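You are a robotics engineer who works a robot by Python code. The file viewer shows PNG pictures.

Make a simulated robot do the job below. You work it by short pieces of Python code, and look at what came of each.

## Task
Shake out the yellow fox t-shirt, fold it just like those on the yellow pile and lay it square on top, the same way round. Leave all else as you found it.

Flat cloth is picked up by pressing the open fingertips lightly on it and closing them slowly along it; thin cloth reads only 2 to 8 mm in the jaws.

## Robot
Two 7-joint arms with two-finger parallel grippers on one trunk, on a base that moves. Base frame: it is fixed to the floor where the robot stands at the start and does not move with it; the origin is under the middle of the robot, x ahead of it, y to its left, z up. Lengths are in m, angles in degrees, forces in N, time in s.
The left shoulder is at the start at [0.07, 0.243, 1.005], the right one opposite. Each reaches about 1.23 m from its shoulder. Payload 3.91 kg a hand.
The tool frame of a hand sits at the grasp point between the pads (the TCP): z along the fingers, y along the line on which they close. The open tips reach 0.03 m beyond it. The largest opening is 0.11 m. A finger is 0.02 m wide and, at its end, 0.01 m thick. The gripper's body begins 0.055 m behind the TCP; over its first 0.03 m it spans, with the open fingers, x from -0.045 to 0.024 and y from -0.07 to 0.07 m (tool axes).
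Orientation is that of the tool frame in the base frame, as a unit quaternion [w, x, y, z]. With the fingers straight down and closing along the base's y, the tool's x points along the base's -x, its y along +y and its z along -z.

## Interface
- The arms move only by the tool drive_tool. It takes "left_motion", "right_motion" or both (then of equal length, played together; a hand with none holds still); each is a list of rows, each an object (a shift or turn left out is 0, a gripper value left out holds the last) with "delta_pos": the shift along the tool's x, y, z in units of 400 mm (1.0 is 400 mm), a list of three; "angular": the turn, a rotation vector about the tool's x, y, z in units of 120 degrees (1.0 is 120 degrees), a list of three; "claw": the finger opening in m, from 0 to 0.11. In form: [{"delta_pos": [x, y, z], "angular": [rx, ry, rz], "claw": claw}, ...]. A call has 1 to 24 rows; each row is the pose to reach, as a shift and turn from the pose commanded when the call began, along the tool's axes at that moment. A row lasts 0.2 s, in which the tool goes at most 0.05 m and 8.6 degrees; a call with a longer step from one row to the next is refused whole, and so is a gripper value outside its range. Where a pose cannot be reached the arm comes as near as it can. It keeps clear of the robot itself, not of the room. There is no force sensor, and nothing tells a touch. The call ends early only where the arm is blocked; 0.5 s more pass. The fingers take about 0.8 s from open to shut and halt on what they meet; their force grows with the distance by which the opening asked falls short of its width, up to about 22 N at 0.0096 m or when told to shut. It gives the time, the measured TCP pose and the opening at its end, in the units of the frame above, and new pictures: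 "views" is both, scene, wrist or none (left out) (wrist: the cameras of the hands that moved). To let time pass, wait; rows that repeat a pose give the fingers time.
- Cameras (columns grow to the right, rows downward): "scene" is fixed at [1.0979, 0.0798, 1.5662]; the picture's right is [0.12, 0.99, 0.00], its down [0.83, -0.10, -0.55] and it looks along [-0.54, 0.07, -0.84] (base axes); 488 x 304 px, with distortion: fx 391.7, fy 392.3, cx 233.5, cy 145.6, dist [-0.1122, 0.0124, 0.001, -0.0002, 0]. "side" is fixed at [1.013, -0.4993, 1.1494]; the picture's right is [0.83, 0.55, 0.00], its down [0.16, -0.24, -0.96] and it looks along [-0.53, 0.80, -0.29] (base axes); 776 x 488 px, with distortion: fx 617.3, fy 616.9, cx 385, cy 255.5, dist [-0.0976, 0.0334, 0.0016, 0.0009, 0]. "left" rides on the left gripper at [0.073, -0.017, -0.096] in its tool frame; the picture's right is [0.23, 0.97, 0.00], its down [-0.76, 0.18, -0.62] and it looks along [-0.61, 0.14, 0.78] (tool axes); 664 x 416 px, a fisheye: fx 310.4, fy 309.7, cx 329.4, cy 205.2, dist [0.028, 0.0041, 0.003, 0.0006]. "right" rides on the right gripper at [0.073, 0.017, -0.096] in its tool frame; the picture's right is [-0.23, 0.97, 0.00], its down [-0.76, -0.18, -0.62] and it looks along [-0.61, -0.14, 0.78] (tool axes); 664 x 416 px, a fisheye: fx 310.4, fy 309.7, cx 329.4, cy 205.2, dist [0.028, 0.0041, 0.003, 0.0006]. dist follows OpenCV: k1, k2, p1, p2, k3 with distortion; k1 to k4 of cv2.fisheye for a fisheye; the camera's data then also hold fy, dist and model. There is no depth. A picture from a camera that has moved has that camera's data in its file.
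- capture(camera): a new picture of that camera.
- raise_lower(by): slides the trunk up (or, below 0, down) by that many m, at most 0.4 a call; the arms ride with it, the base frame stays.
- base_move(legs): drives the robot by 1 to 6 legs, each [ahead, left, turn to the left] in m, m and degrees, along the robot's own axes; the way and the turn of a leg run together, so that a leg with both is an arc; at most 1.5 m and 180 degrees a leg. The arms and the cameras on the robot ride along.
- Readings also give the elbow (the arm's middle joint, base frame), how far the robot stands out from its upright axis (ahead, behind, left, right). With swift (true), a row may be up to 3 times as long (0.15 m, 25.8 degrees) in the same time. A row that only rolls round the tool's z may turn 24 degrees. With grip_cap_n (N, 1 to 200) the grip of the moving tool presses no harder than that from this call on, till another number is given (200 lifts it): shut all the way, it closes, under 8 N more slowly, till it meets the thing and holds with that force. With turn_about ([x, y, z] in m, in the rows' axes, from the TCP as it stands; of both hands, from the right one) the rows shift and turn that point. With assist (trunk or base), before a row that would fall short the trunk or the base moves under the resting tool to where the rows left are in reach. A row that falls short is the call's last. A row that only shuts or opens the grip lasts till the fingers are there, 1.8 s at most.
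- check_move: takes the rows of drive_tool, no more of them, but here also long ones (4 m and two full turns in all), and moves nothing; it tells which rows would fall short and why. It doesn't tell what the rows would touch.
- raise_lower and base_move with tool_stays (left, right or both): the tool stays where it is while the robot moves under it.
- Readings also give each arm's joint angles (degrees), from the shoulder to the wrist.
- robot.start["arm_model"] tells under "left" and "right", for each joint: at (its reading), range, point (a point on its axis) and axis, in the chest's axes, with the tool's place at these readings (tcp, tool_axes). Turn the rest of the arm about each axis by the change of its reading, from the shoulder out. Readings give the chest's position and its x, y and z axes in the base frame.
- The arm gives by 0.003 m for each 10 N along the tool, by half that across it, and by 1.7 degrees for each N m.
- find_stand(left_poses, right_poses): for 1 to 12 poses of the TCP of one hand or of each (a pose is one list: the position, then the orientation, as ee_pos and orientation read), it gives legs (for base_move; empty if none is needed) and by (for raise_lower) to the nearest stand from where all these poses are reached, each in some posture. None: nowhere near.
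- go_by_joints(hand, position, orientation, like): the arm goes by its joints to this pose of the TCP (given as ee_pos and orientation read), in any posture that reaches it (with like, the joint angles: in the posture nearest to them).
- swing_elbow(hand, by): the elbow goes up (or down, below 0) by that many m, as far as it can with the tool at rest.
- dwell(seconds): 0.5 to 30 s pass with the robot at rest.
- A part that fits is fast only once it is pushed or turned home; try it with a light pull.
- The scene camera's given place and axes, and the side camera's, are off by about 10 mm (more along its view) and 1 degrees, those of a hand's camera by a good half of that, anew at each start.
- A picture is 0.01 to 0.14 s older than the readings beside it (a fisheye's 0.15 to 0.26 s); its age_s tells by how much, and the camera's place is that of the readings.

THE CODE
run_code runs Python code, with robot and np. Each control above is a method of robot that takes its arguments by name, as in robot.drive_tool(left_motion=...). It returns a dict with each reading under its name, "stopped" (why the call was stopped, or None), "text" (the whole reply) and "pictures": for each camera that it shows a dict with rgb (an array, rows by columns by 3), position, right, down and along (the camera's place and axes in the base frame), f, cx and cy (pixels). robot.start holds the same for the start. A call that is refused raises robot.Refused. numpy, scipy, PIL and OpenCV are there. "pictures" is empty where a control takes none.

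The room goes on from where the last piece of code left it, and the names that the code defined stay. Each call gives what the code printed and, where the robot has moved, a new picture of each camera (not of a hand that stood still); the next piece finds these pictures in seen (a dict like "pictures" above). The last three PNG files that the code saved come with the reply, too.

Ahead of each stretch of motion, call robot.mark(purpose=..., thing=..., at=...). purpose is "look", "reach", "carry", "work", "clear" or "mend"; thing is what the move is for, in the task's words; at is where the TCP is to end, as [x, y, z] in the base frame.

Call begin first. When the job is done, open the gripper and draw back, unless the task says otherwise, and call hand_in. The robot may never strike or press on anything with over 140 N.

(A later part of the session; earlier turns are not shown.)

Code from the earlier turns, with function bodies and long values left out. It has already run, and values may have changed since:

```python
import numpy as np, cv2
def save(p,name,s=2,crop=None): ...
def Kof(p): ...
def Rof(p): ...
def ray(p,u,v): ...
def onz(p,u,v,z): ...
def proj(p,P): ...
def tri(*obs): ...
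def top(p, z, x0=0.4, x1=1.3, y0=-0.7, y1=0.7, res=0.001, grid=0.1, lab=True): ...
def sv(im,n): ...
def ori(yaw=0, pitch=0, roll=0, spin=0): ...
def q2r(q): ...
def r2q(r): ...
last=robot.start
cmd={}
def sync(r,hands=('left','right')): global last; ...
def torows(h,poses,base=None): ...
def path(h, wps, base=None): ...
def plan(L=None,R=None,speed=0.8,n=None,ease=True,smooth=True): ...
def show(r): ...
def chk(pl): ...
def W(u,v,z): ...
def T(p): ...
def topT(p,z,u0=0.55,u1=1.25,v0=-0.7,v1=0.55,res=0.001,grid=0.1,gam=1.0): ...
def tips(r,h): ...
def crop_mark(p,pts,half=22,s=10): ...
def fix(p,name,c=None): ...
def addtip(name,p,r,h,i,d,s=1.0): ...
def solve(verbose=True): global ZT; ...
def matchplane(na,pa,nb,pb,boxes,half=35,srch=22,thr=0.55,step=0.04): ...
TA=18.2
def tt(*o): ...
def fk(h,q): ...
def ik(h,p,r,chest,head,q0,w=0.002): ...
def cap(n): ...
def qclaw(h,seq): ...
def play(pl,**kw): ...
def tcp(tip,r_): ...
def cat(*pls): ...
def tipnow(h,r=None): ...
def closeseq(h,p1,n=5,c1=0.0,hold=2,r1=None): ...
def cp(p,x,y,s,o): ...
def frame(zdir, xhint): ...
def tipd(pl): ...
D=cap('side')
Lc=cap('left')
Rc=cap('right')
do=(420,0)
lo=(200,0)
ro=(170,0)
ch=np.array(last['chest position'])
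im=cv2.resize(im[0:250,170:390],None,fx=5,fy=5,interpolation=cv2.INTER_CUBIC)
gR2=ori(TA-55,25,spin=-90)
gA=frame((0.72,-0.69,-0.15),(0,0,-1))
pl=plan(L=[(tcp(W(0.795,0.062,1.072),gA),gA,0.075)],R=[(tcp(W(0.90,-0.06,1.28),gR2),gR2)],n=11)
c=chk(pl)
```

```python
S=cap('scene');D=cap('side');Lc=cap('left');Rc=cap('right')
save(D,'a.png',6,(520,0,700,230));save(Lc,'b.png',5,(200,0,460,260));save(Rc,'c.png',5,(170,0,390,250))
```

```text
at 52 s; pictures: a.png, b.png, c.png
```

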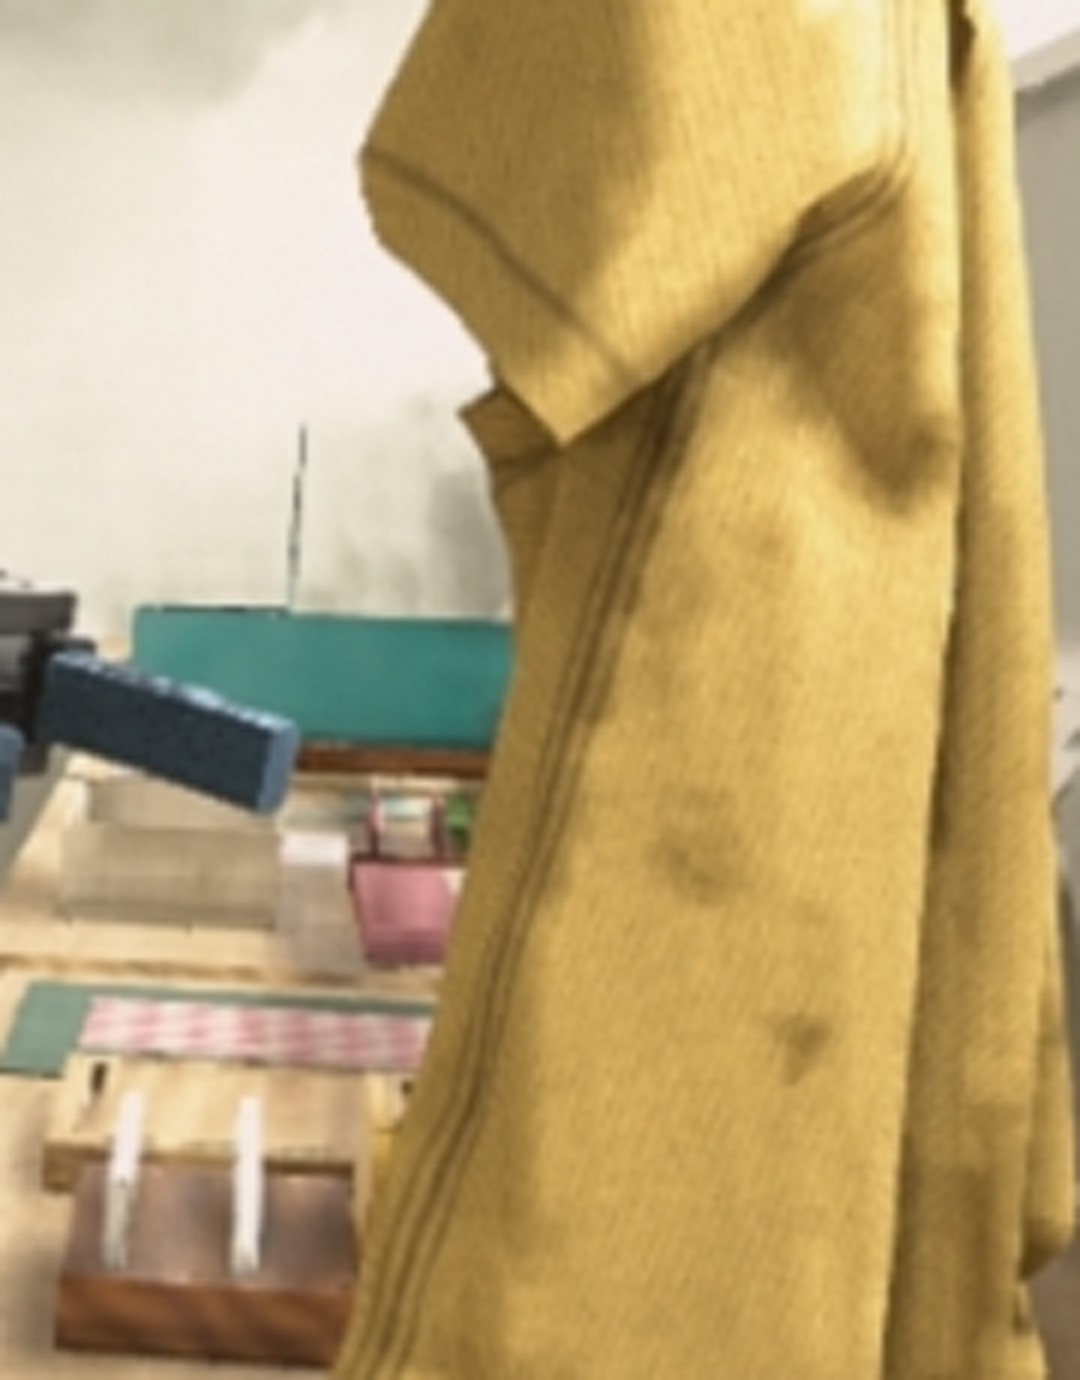

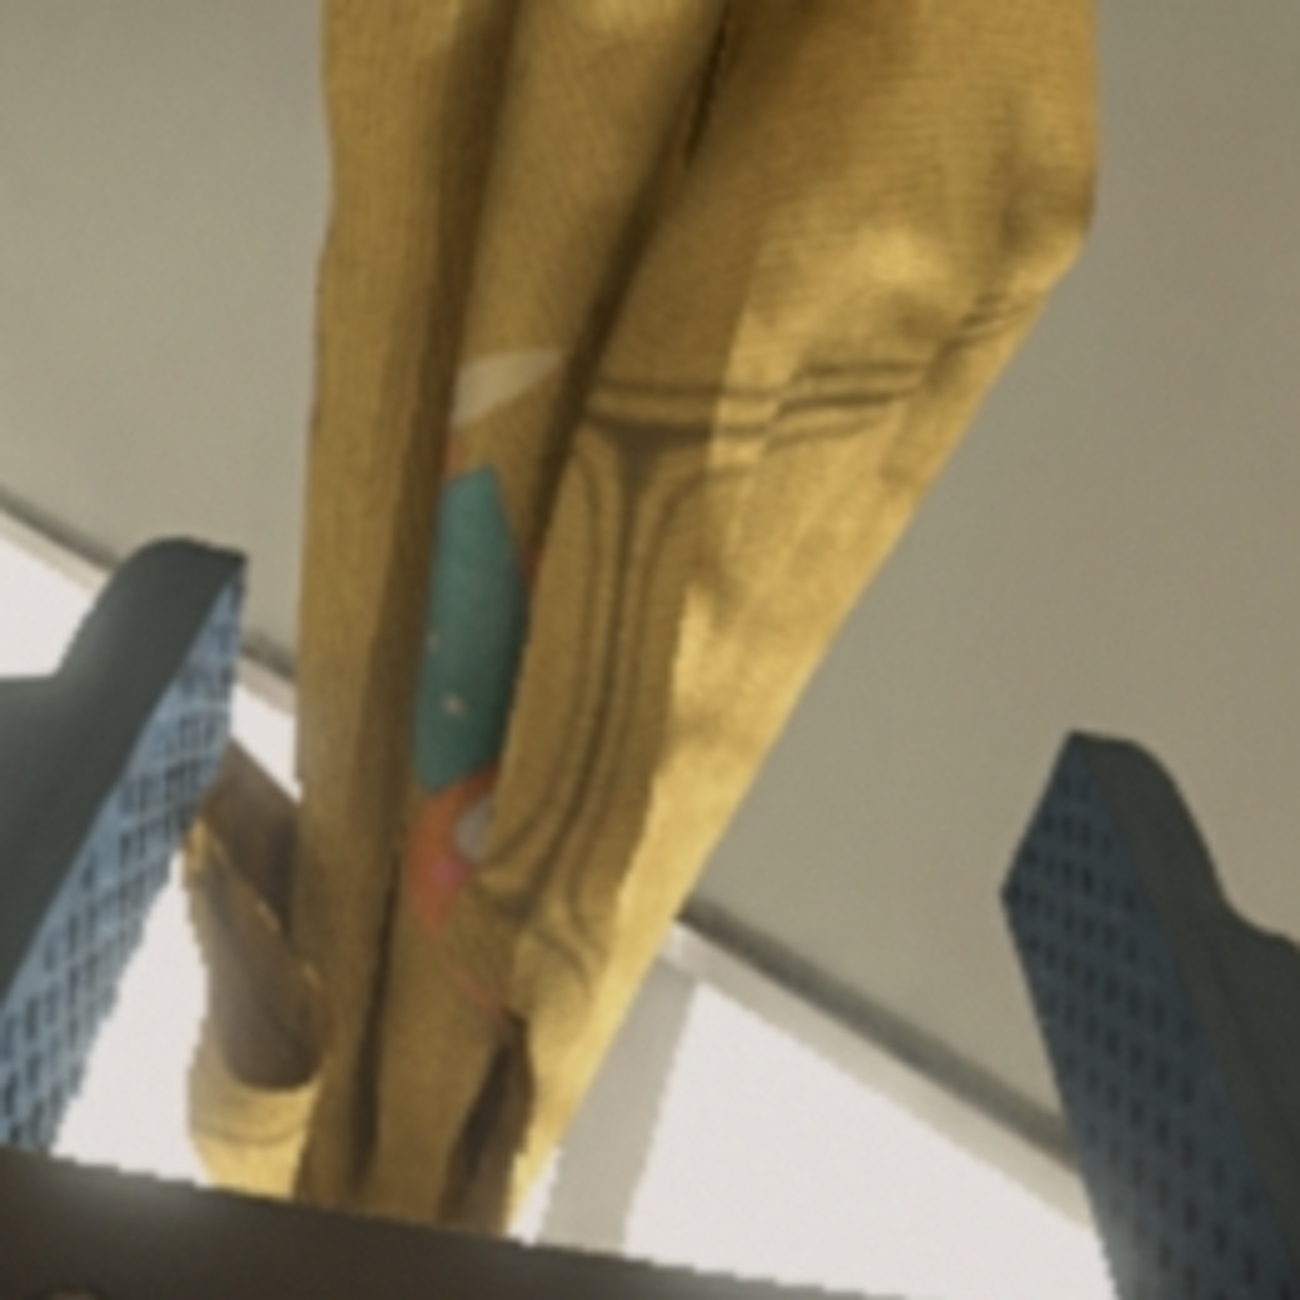

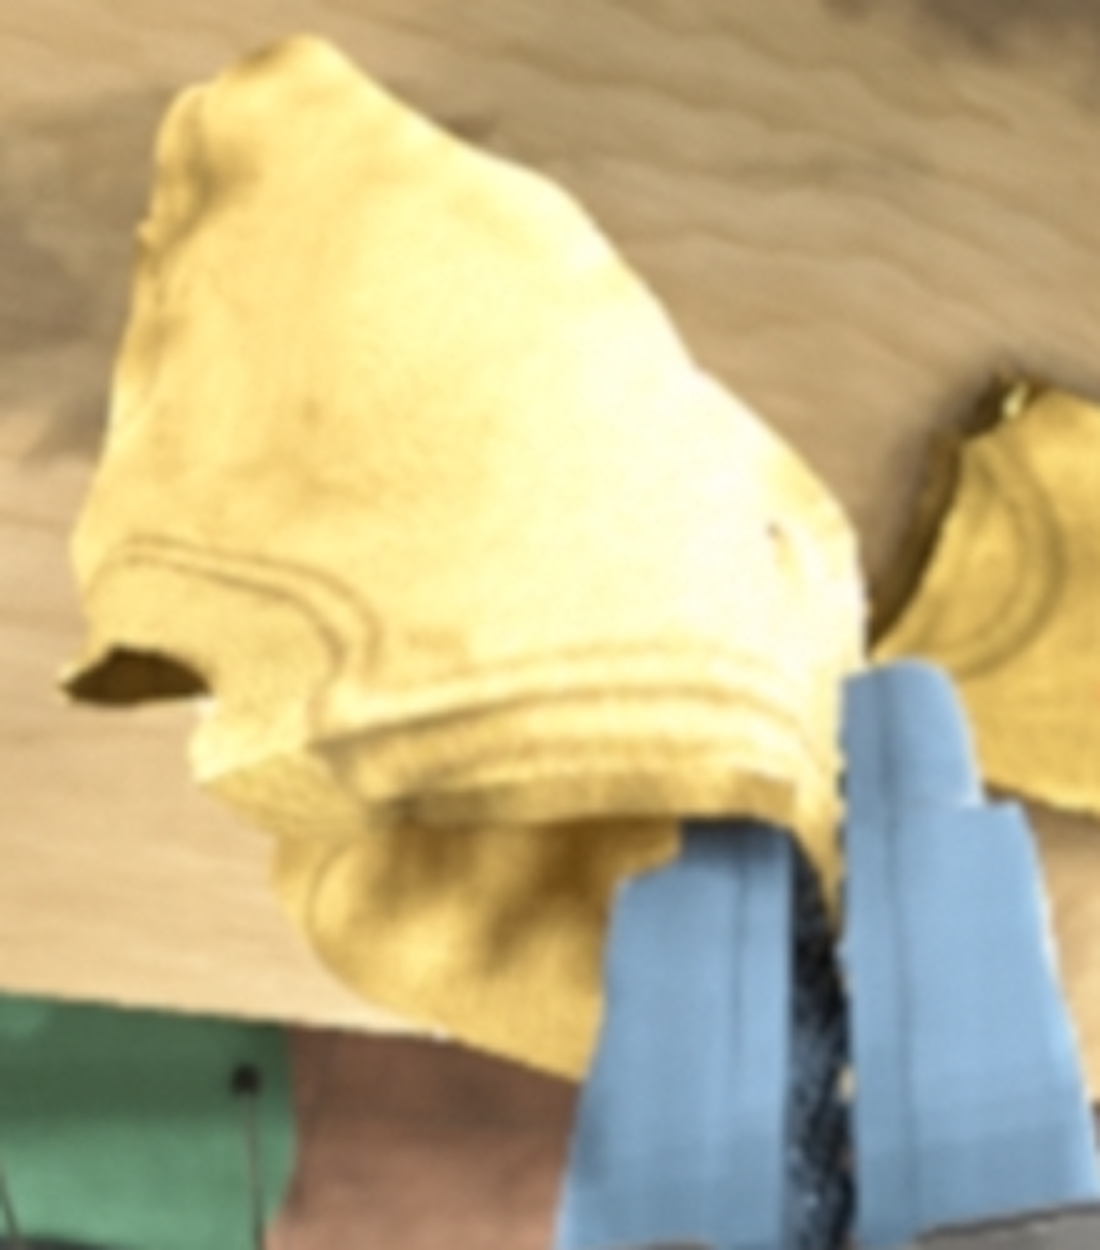

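```python
do=(520,0);lo=(200,0);ro=(170,0)
print('neck tip',tt(cp(D,461,411,6,do),cp(Lc,512,1020,5,lo),cp(Rc,60,685,5,ro)))
print('neck base',tt(cp(D,495,475,6,do),cp(Lc,525,915,5,lo)))
def along(p,u,v,key,vals):
    o,d=ray(p,u,v);o=T(o);d=T(d)
    return [(o+d*(x-o[key])/d[key]).round(3) for x in vals]
print('junction',along(*cp(Lc,640,435,5,lo),2,(1.05,1.055,1.06,1.065)))
print('nose left',along(*cp(Lc,585,415,5,lo),2,(1.055,1.06)))
print('back seam',along(*cp(Lc,920,385,5,lo),2,(1.055,1.06)))
print(T(Lc['position']))
im=cv2.resize(Rc['rgb'][0:250,170:390],None,fx=5,fy=5,interpolation=cv2.INTER_CUBIC)
for px,col in (((640,435),(255,0,0)),((920,385),(0,0,255)),((780,410),(0,160,0))):
  for z in (1.05,1.055,1.06,1.065):
    o,d=ray(*cp(Lc,*px,5,lo)); X=o+d*(z-o[2])/d[2]; uv=(proj(Rc,X)-[170,0]+0.5)*5
    cv2.circle(im,tuple(uv.astype(int).tolist()),4,col,-1); cv2.putText(im,str(z),(int(uv[0])+5,int(uv[1])),0,0.4,col,1)
sv(im,'a.png')
```

```text
neck tip (array([0.852, 0.008, 1.154]), [0.0023, 0.0029, 0.0031])
neck base (array([0.857, 0.002, 1.141]), [0.0012, 0.0012])
junction [array([0.785, 0.061, 1.05 ]), array([0.81 , 0.041, 1.055]), array([0.835, 0.021, 1.06 ]), array([0.859, 0.   , 1.065])]
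nose left [array([0.81 , 0.033, 1.055]), array([0.834, 0.011, 1.06 ])]
back seam [array([ 0.961, -0.018,  1.055]), array([ 1.016, -0.05 ,  1.06 ])]
[0.6878858  0.14250636 1.03015095]
at 52 s; pictures: a.png
```

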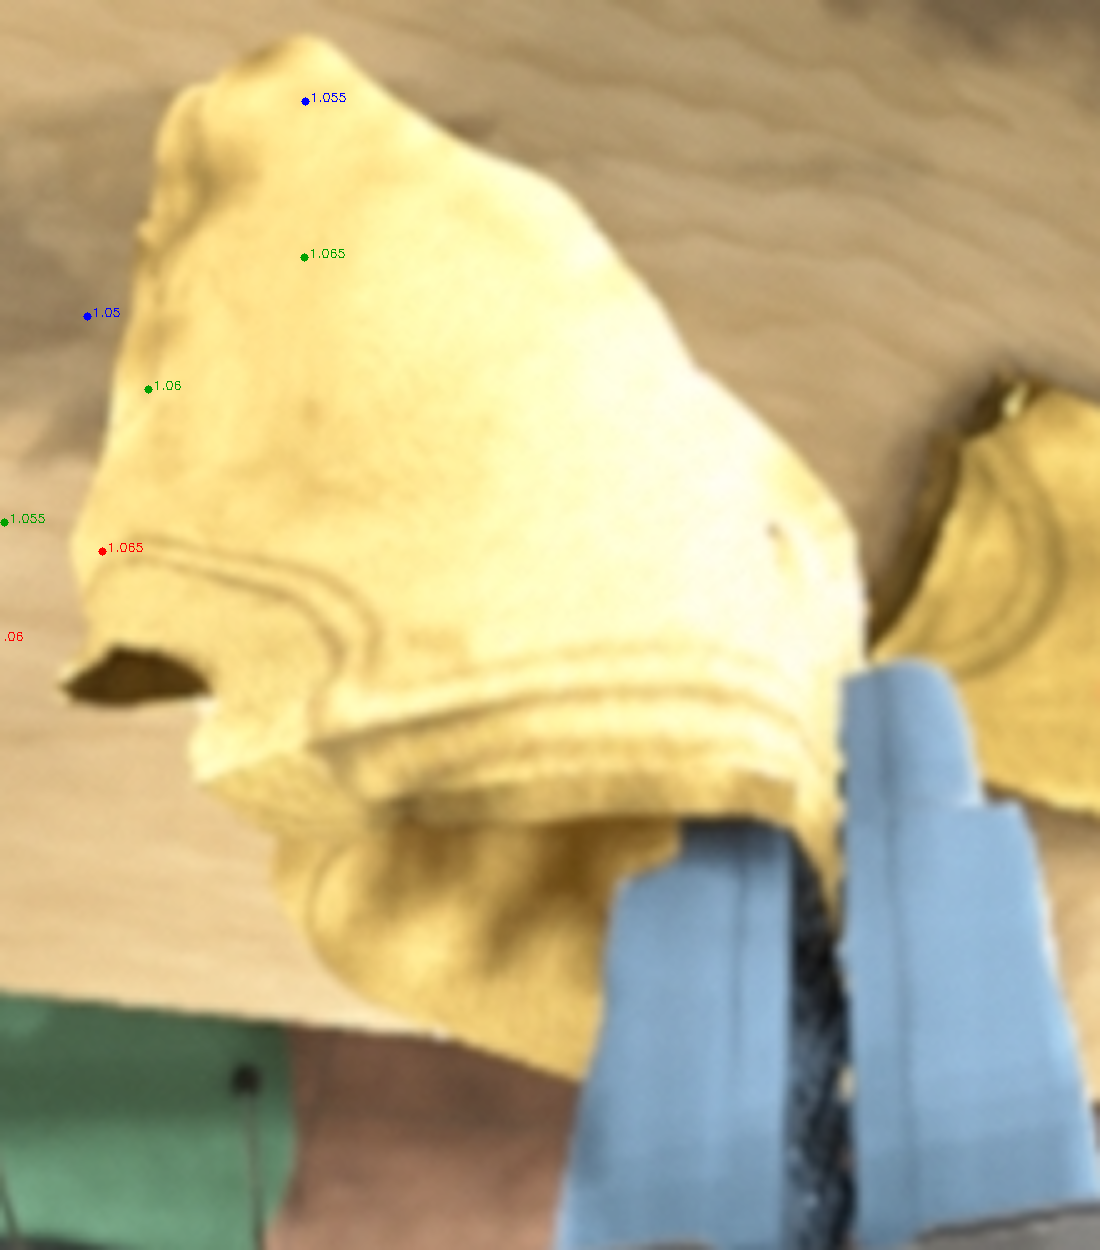

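```python
L1=Lc
gA=frame((0.85,-0.52,-0.1),(0,0,-1)); za=gA.apply([0,0,1]); ya=gA.apply([0,1,0]); print(T(ya))
J=W(0.867,-0.006,1.066)
r=play(plan(L=[(tcp(J-0.012*za+0.008*ya,gA),gA,0.052)],speed=0.6)); print(tipnow('left'))
Lc=cap('left');Rc=cap('right');D=cap('side');save(Lc,'a.png',5,(200,0,460,260));save(Rc,'b.png',5,(130,0,390,250));save(D,'c.png',6,(520,0,700,230))
```

```text
[5.21855888e-01 8.53033664e-01 1.38777878e-17]
t 53.9 stopped None
  left [0.7857, 0.2849, 1.0737] [0.667, 0.087, 0.736, -0.077] open 0.0517 q [39.6, 41.4, -43.2, 131.8, 12.9, -49.4, 44.8] elbow [0.287, 0.6477, 0.8762]
  right [0.8619, 0.2304, 1.3086] [0.193, 0.872, 0.439, 0.099] open 0.0028 q [131.9, 16.9, -112.6, 91.5, -72.7, 94.5, 28.9] elbow [0.6867, -0.2154, 1.5276]
  off left [-0.001   0.0024  0.0035] 0.2
[0.8608 0.0096 1.0707]
at 54 s; pictures: scene, left, side, a.png, b.png, c.png
```

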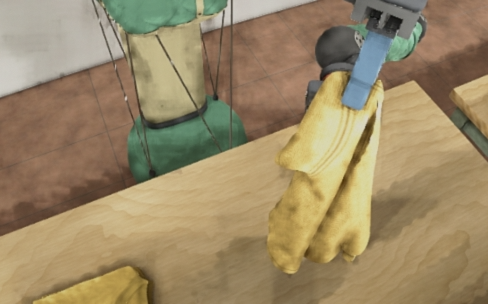

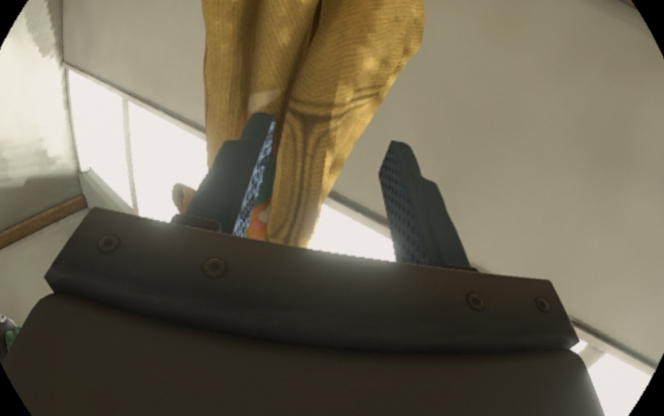

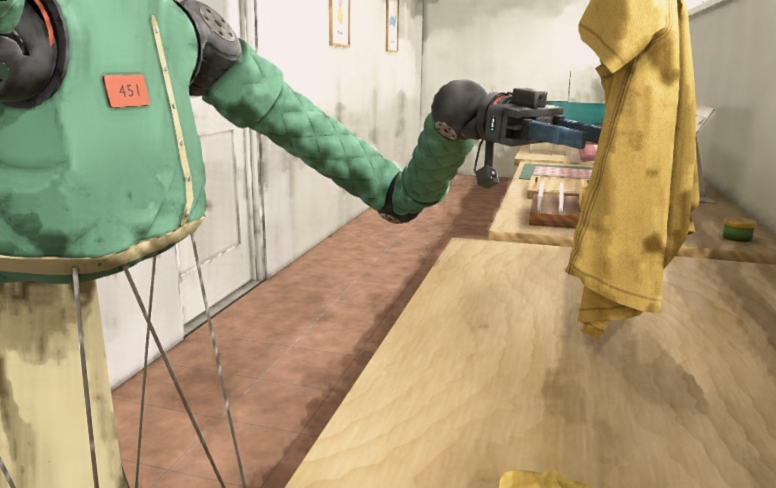

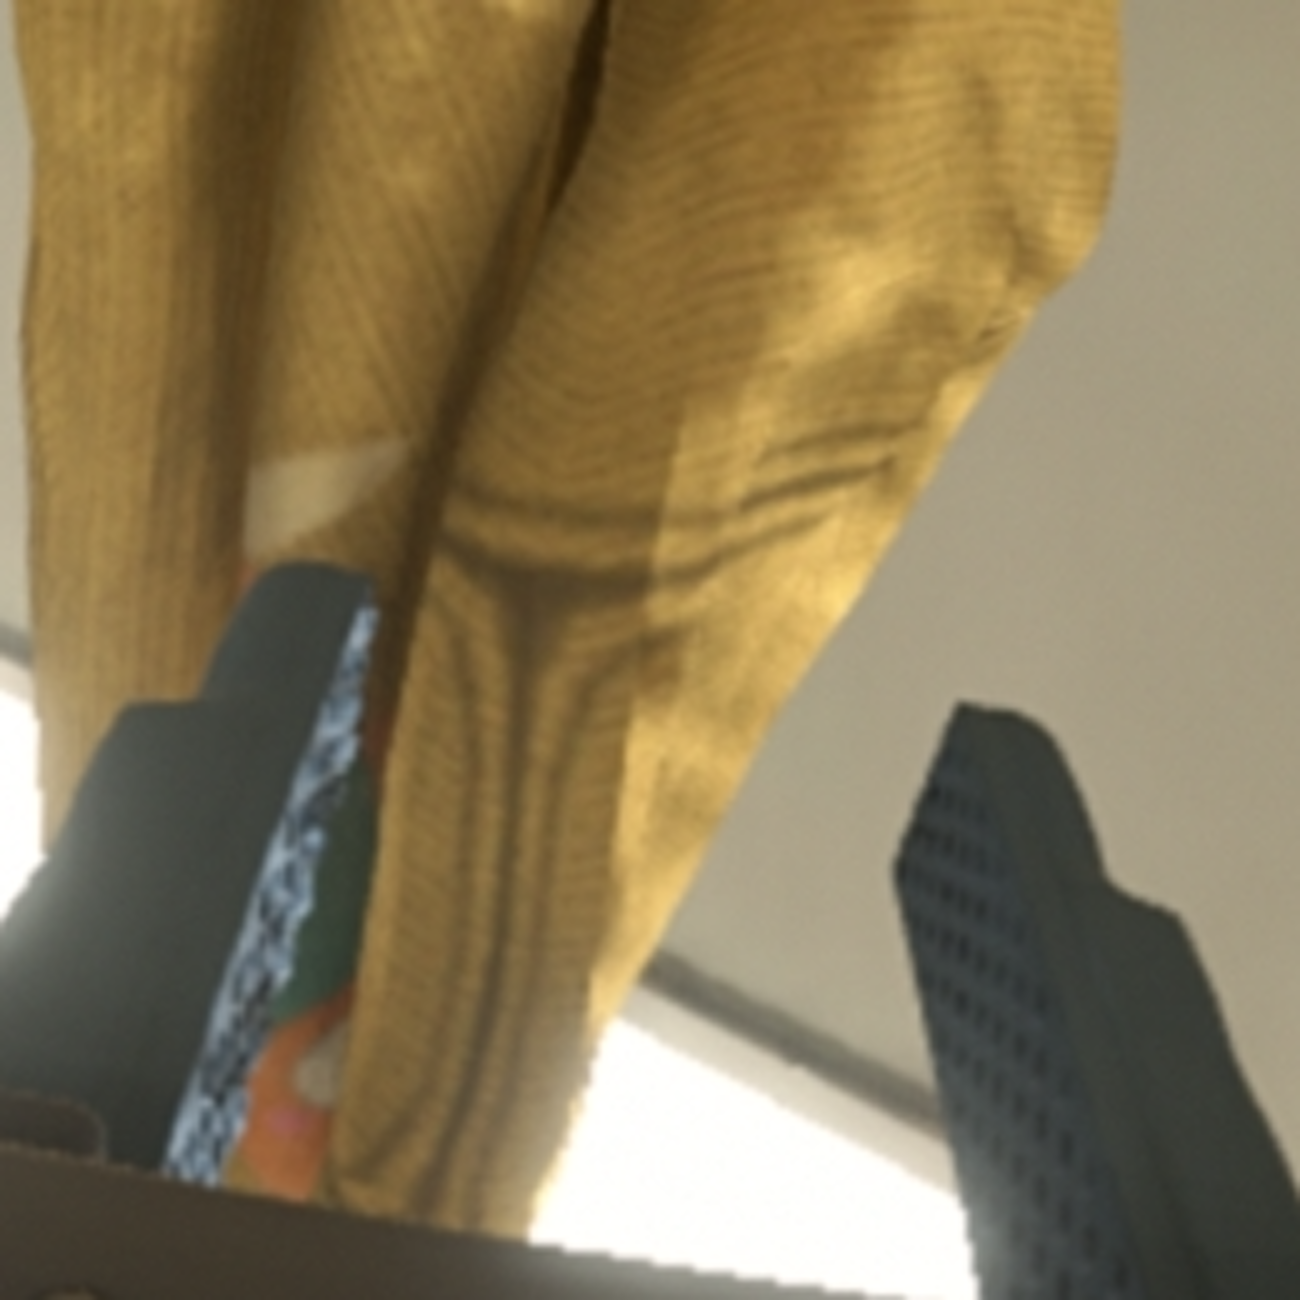

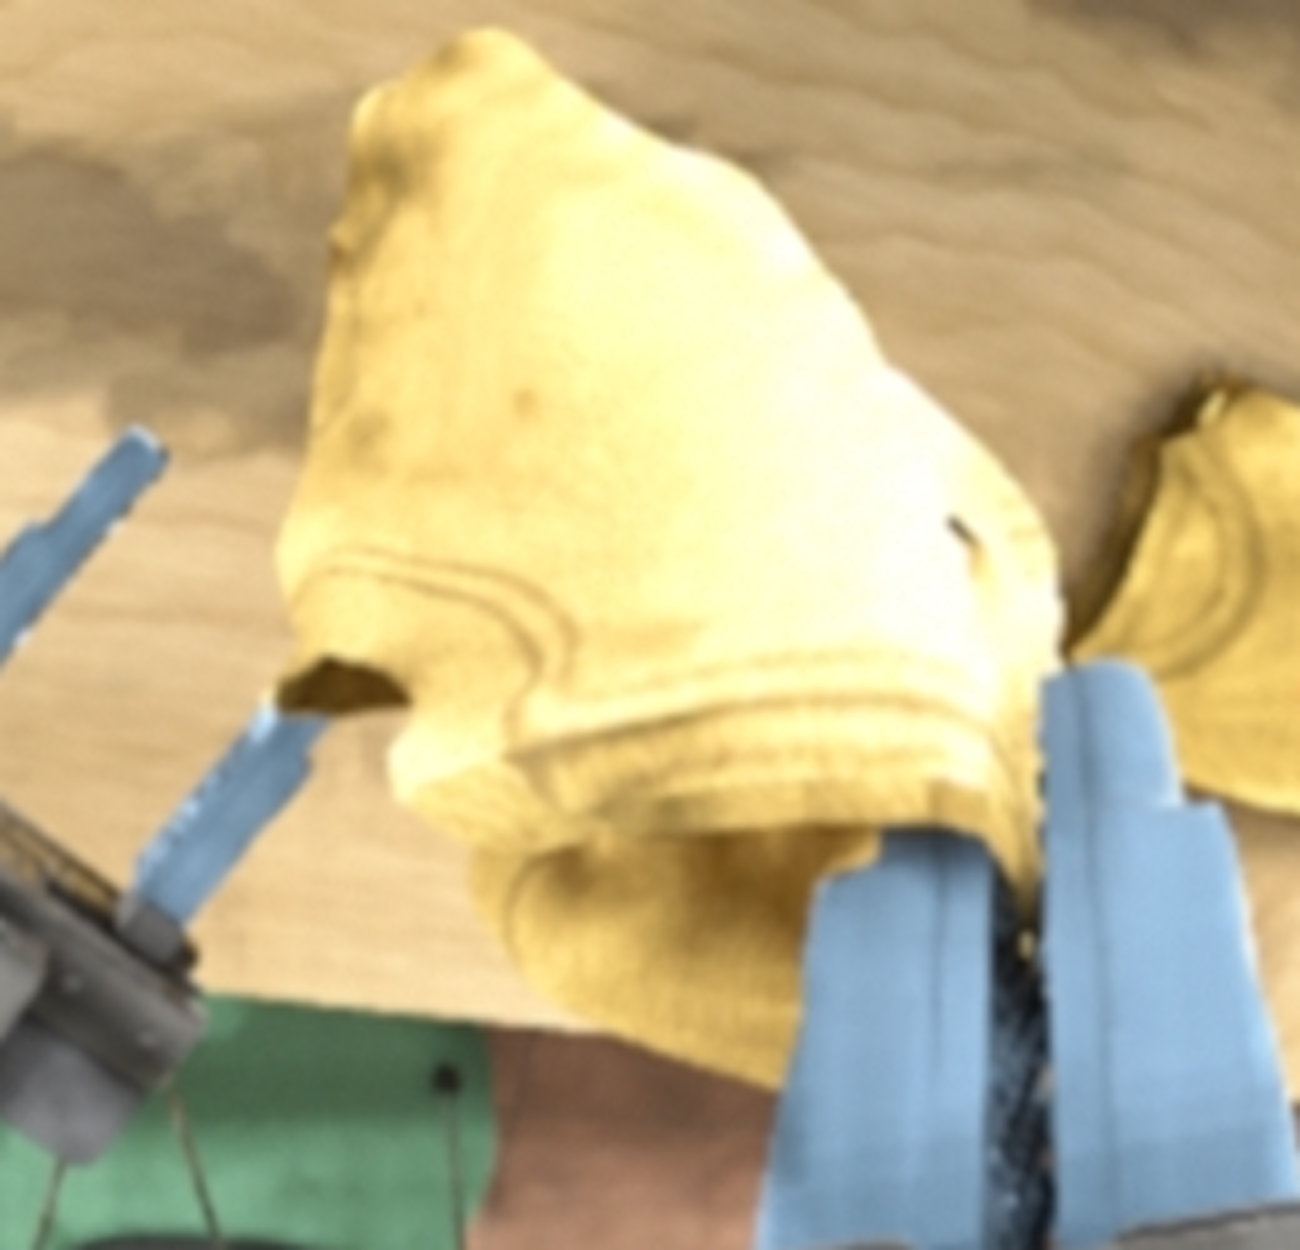

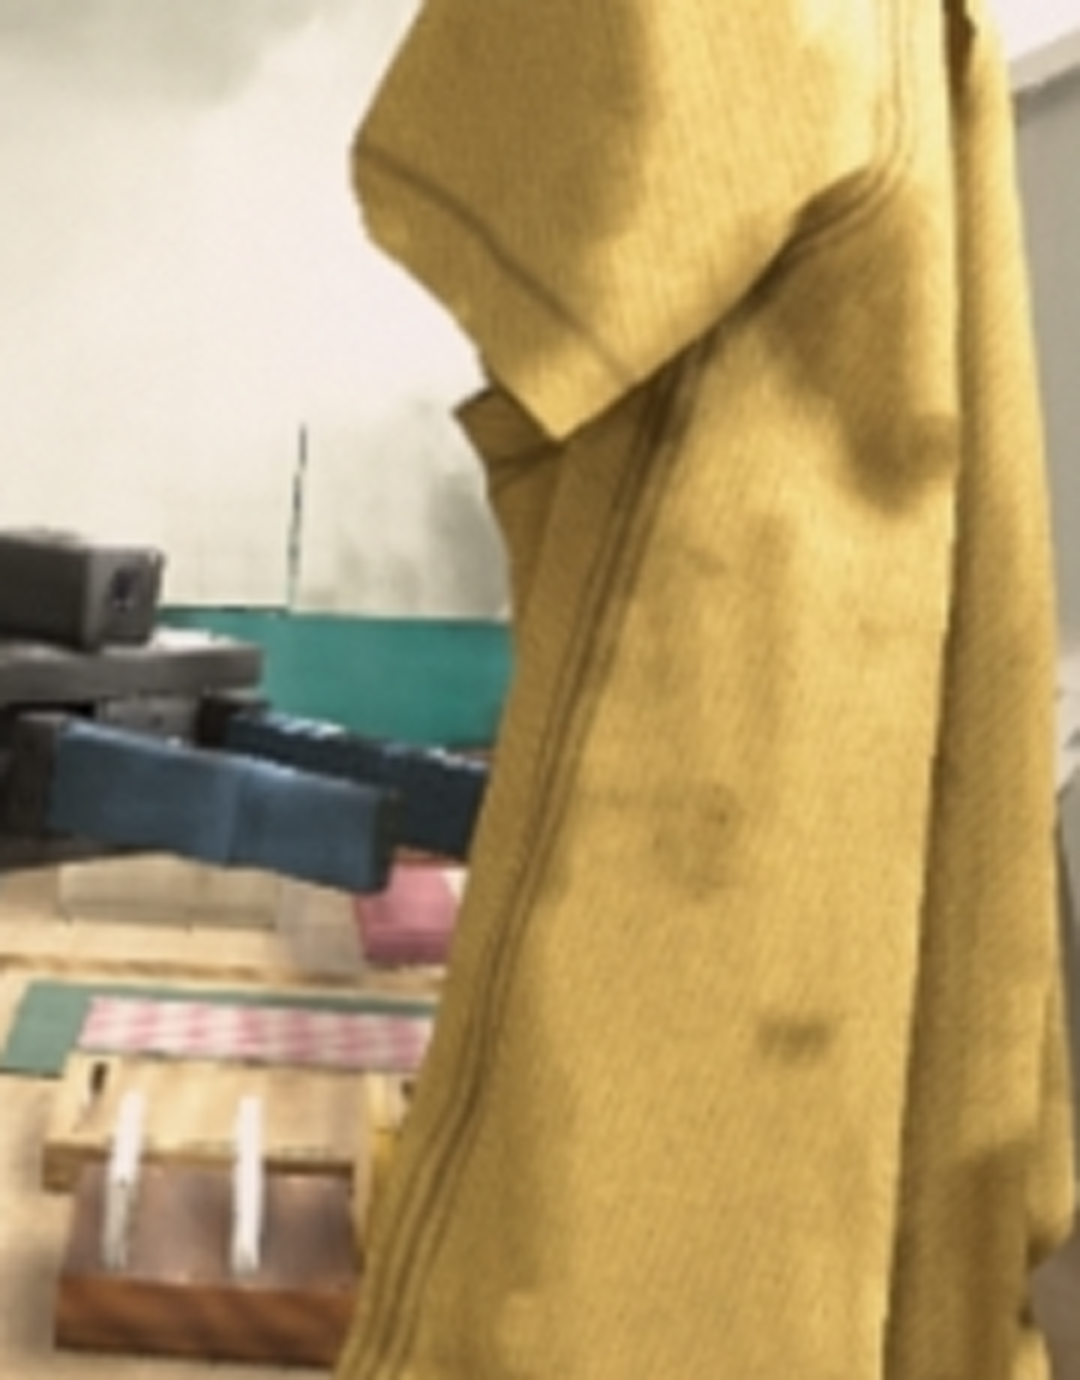

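```python
J,e=tri(cp(L1,640,437,5,lo),cp(Lc,530,585,5,lo)); print(T(J),e)
def intool(h,X,r=None):
    r=r or last; return (q2r(r[h+'_orientation']).inv().apply(np.array(X)-r[h+'_ee_pos'])-[0,0,0.03]).round(4)
print('J',intool('left',J))
for a,b in (((585,410),(440,540)),((890,395),(860,470)),((560,350),(410,440)),((458,372),(255,470))):
    X,e=tri(cp(L1,*a,5,lo),cp(Lc,*b,5,lo)); print(intool('left',X),e)
```

```text
[ 0.88180899 -0.01907874  1.07039784] [0.0006, 0.0006]
J [-0.0029 -0.0135  0.0328]
[-0.0022 -0.0242  0.0385] [0.0005, 0.0005]
[0.0095 0.0233 0.0613] [0.0003, 0.0003]
[ 0.0066 -0.0304  0.0423] [0.0005, 0.0005]
[-0.0029 -0.0486  0.0492] [0.0007, 0.0007]
at 54 s; pictures: none, as the robot has not moved
```

```python
L2=Lc
p=cmd['left']['p']+gA.apply([0.002,-0.005,0.042])
r=play({'left':[(cmd['left']['p']+gA.apply([0.001,-0.004,0.012]),gA,0.052),(cmd['left']['p']+gA.apply([0.002,-0.005,0.03]),gA,0.052),(p,gA,0.052)]}); print(tipnow('left'))
Lc=cap('left');Rc=cap('right');save(Lc,'a.png',5,(200,0,460,260));save(Rc,'b.png',5,(130,0,390,250))
```

```text
t 56.1 stopped None
  left [0.8265, 0.2686, 1.0675] [0.666, 0.087, 0.736, -0.077] open 0.0517 q [41.8, 37.4, -45.2, 127.0, 11.9, -48.8, 43.8] elbow [0.3193, 0.6275, 0.8704]
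  right [0.8623, 0.2303, 1.3085] [0.192, 0.872, 0.44, 0.099] open 0.0028 q [131.9, 16.9, -112.6, 91.5, -72.7, 94.5, 28.9] elbow [0.6867, -0.2154, 1.5276]
  off left [0.0005 0.0005 0.0035] 0.2
[ 0.8945 -0.0186  1.0645]
at 56 s; pictures: scene, left, side, a.png, b.png
```

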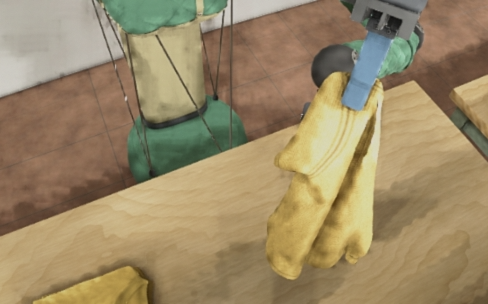

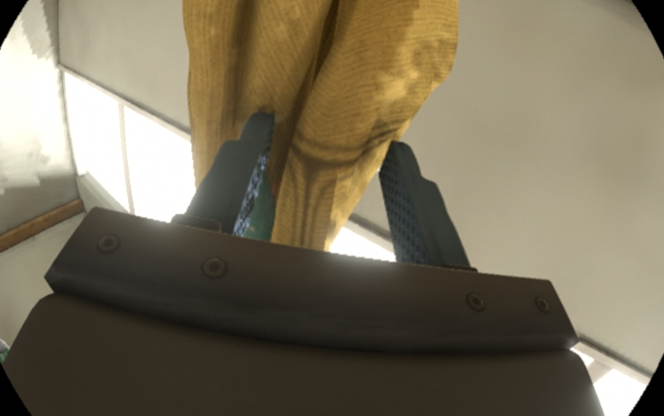

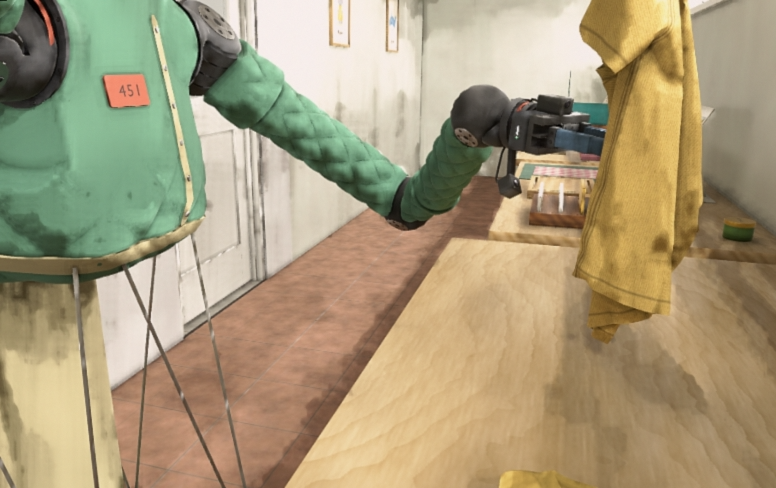

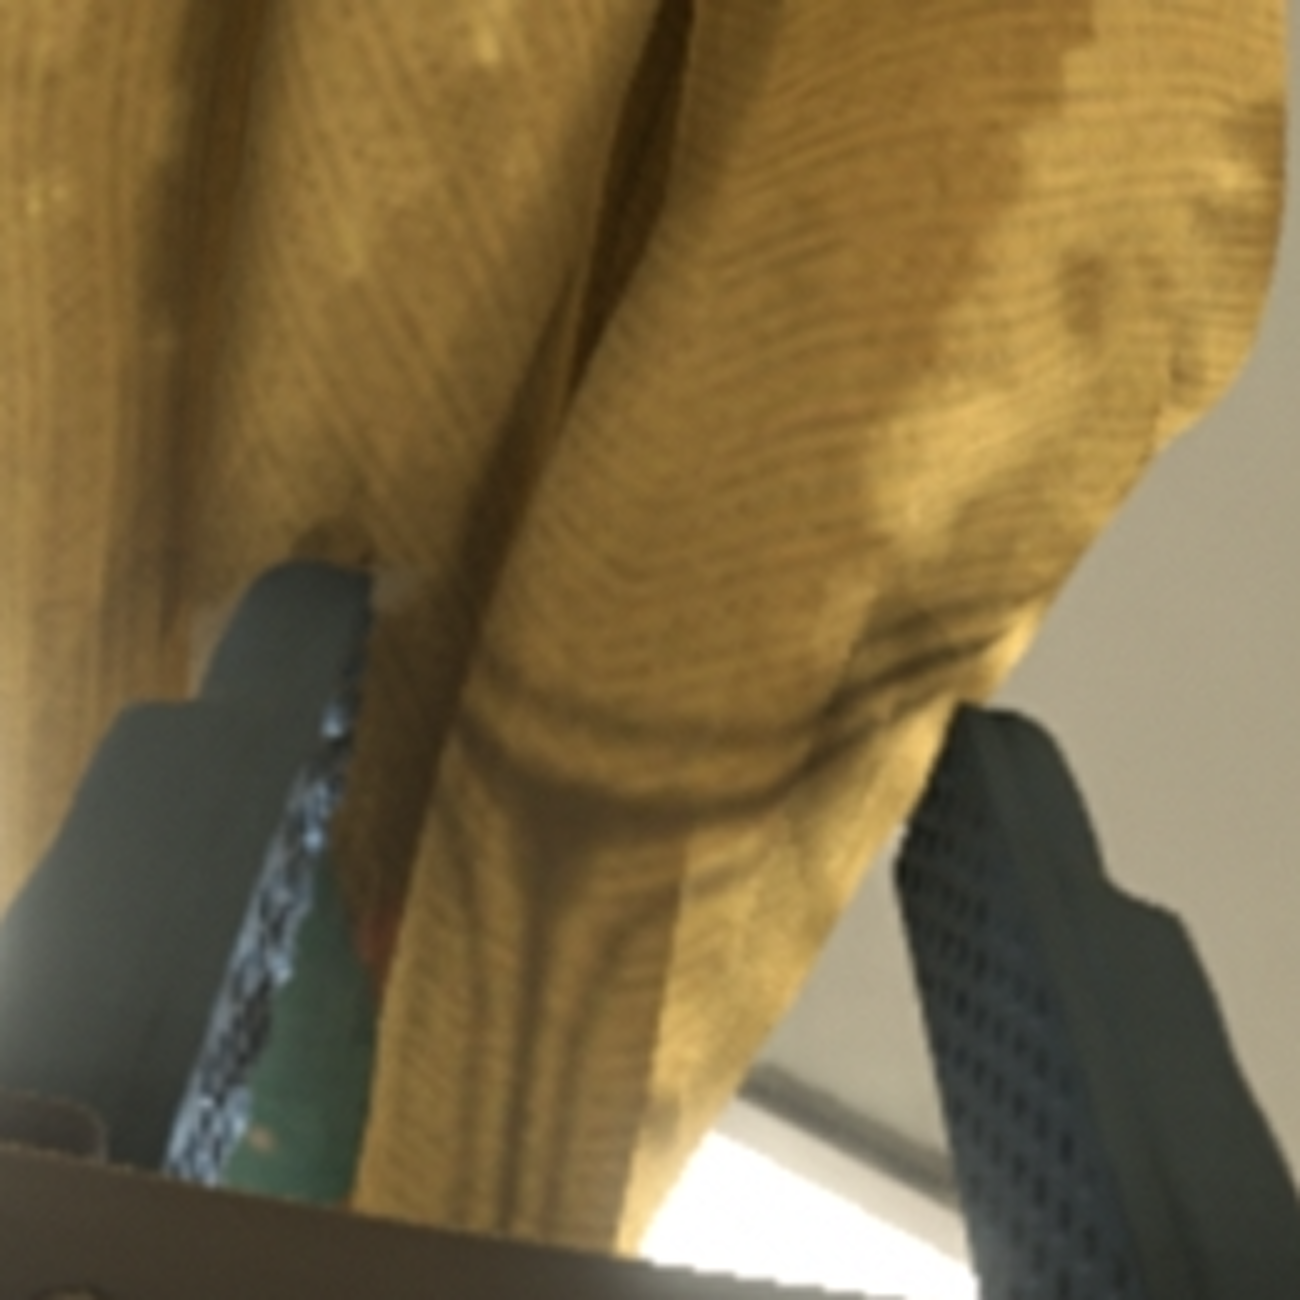

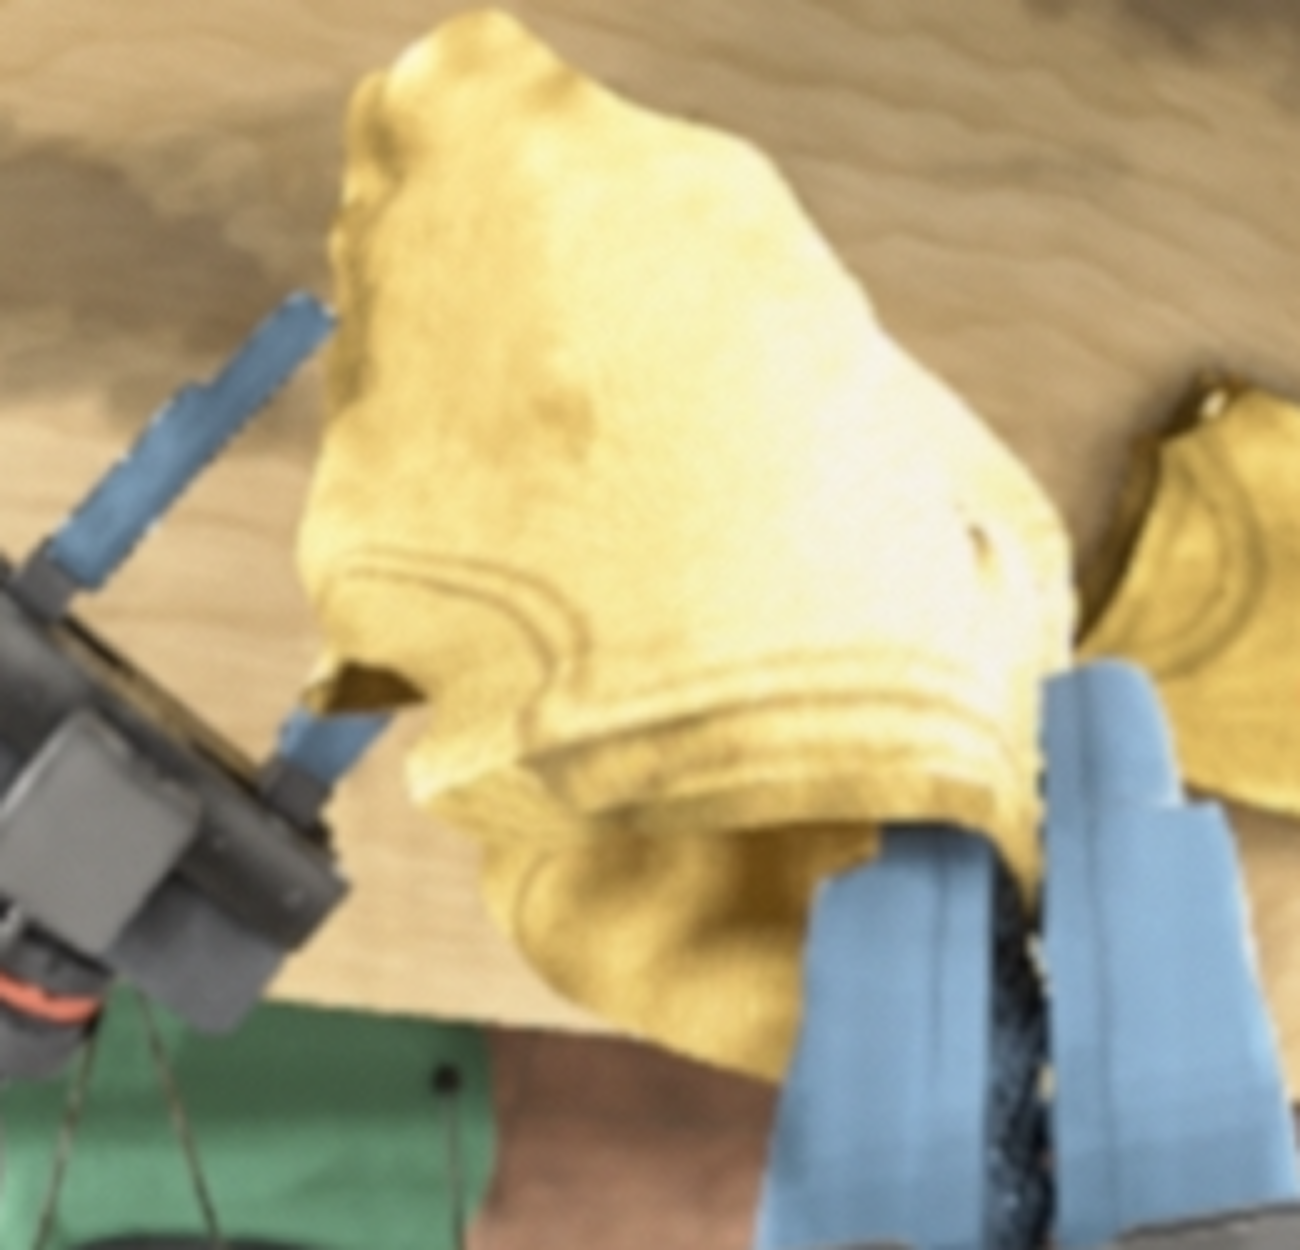

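```python
J,e=tri(cp(L2,530,585,5,lo),cp(Lc,555,808,5,lo)); print(intool('left',J),e)
r=play({'left':closeseq('left',cmd['left']['p']+gA.apply([0,-0.012,0.003]),5,hold=1)}); print(tipnow('left'))
Lc=cap('left');Rc=cap('right');save(Lc,'a.png',5,(200,0,460,260));save(Rc,'b.png',5,(130,0,390,250))
```

```text
[-0.0044 -0.0078 -0.0134] [0.0003, 0.0003]
t 58.6 stopped None
  left [0.8262, 0.2553, 1.0665] [0.666, 0.087, 0.737, -0.08] open 0.0033 q [41.7, 36.0, -45.6, 127.2, 11.0, -49.9, 43.9] elbow [0.3267, 0.6194, 0.8656]
  right [0.8607, 0.2314, 1.3082] [0.192, 0.872, 0.44, 0.099] open 0.0025 q [131.9, 16.9, -112.6, 91.5, -72.7, 94.5, 28.9] elbow [0.6867, -0.2154, 1.5276]
[ 0.89   -0.0312  1.0635]
at 59 s; pictures: scene, left, side, a.png, b.png
```

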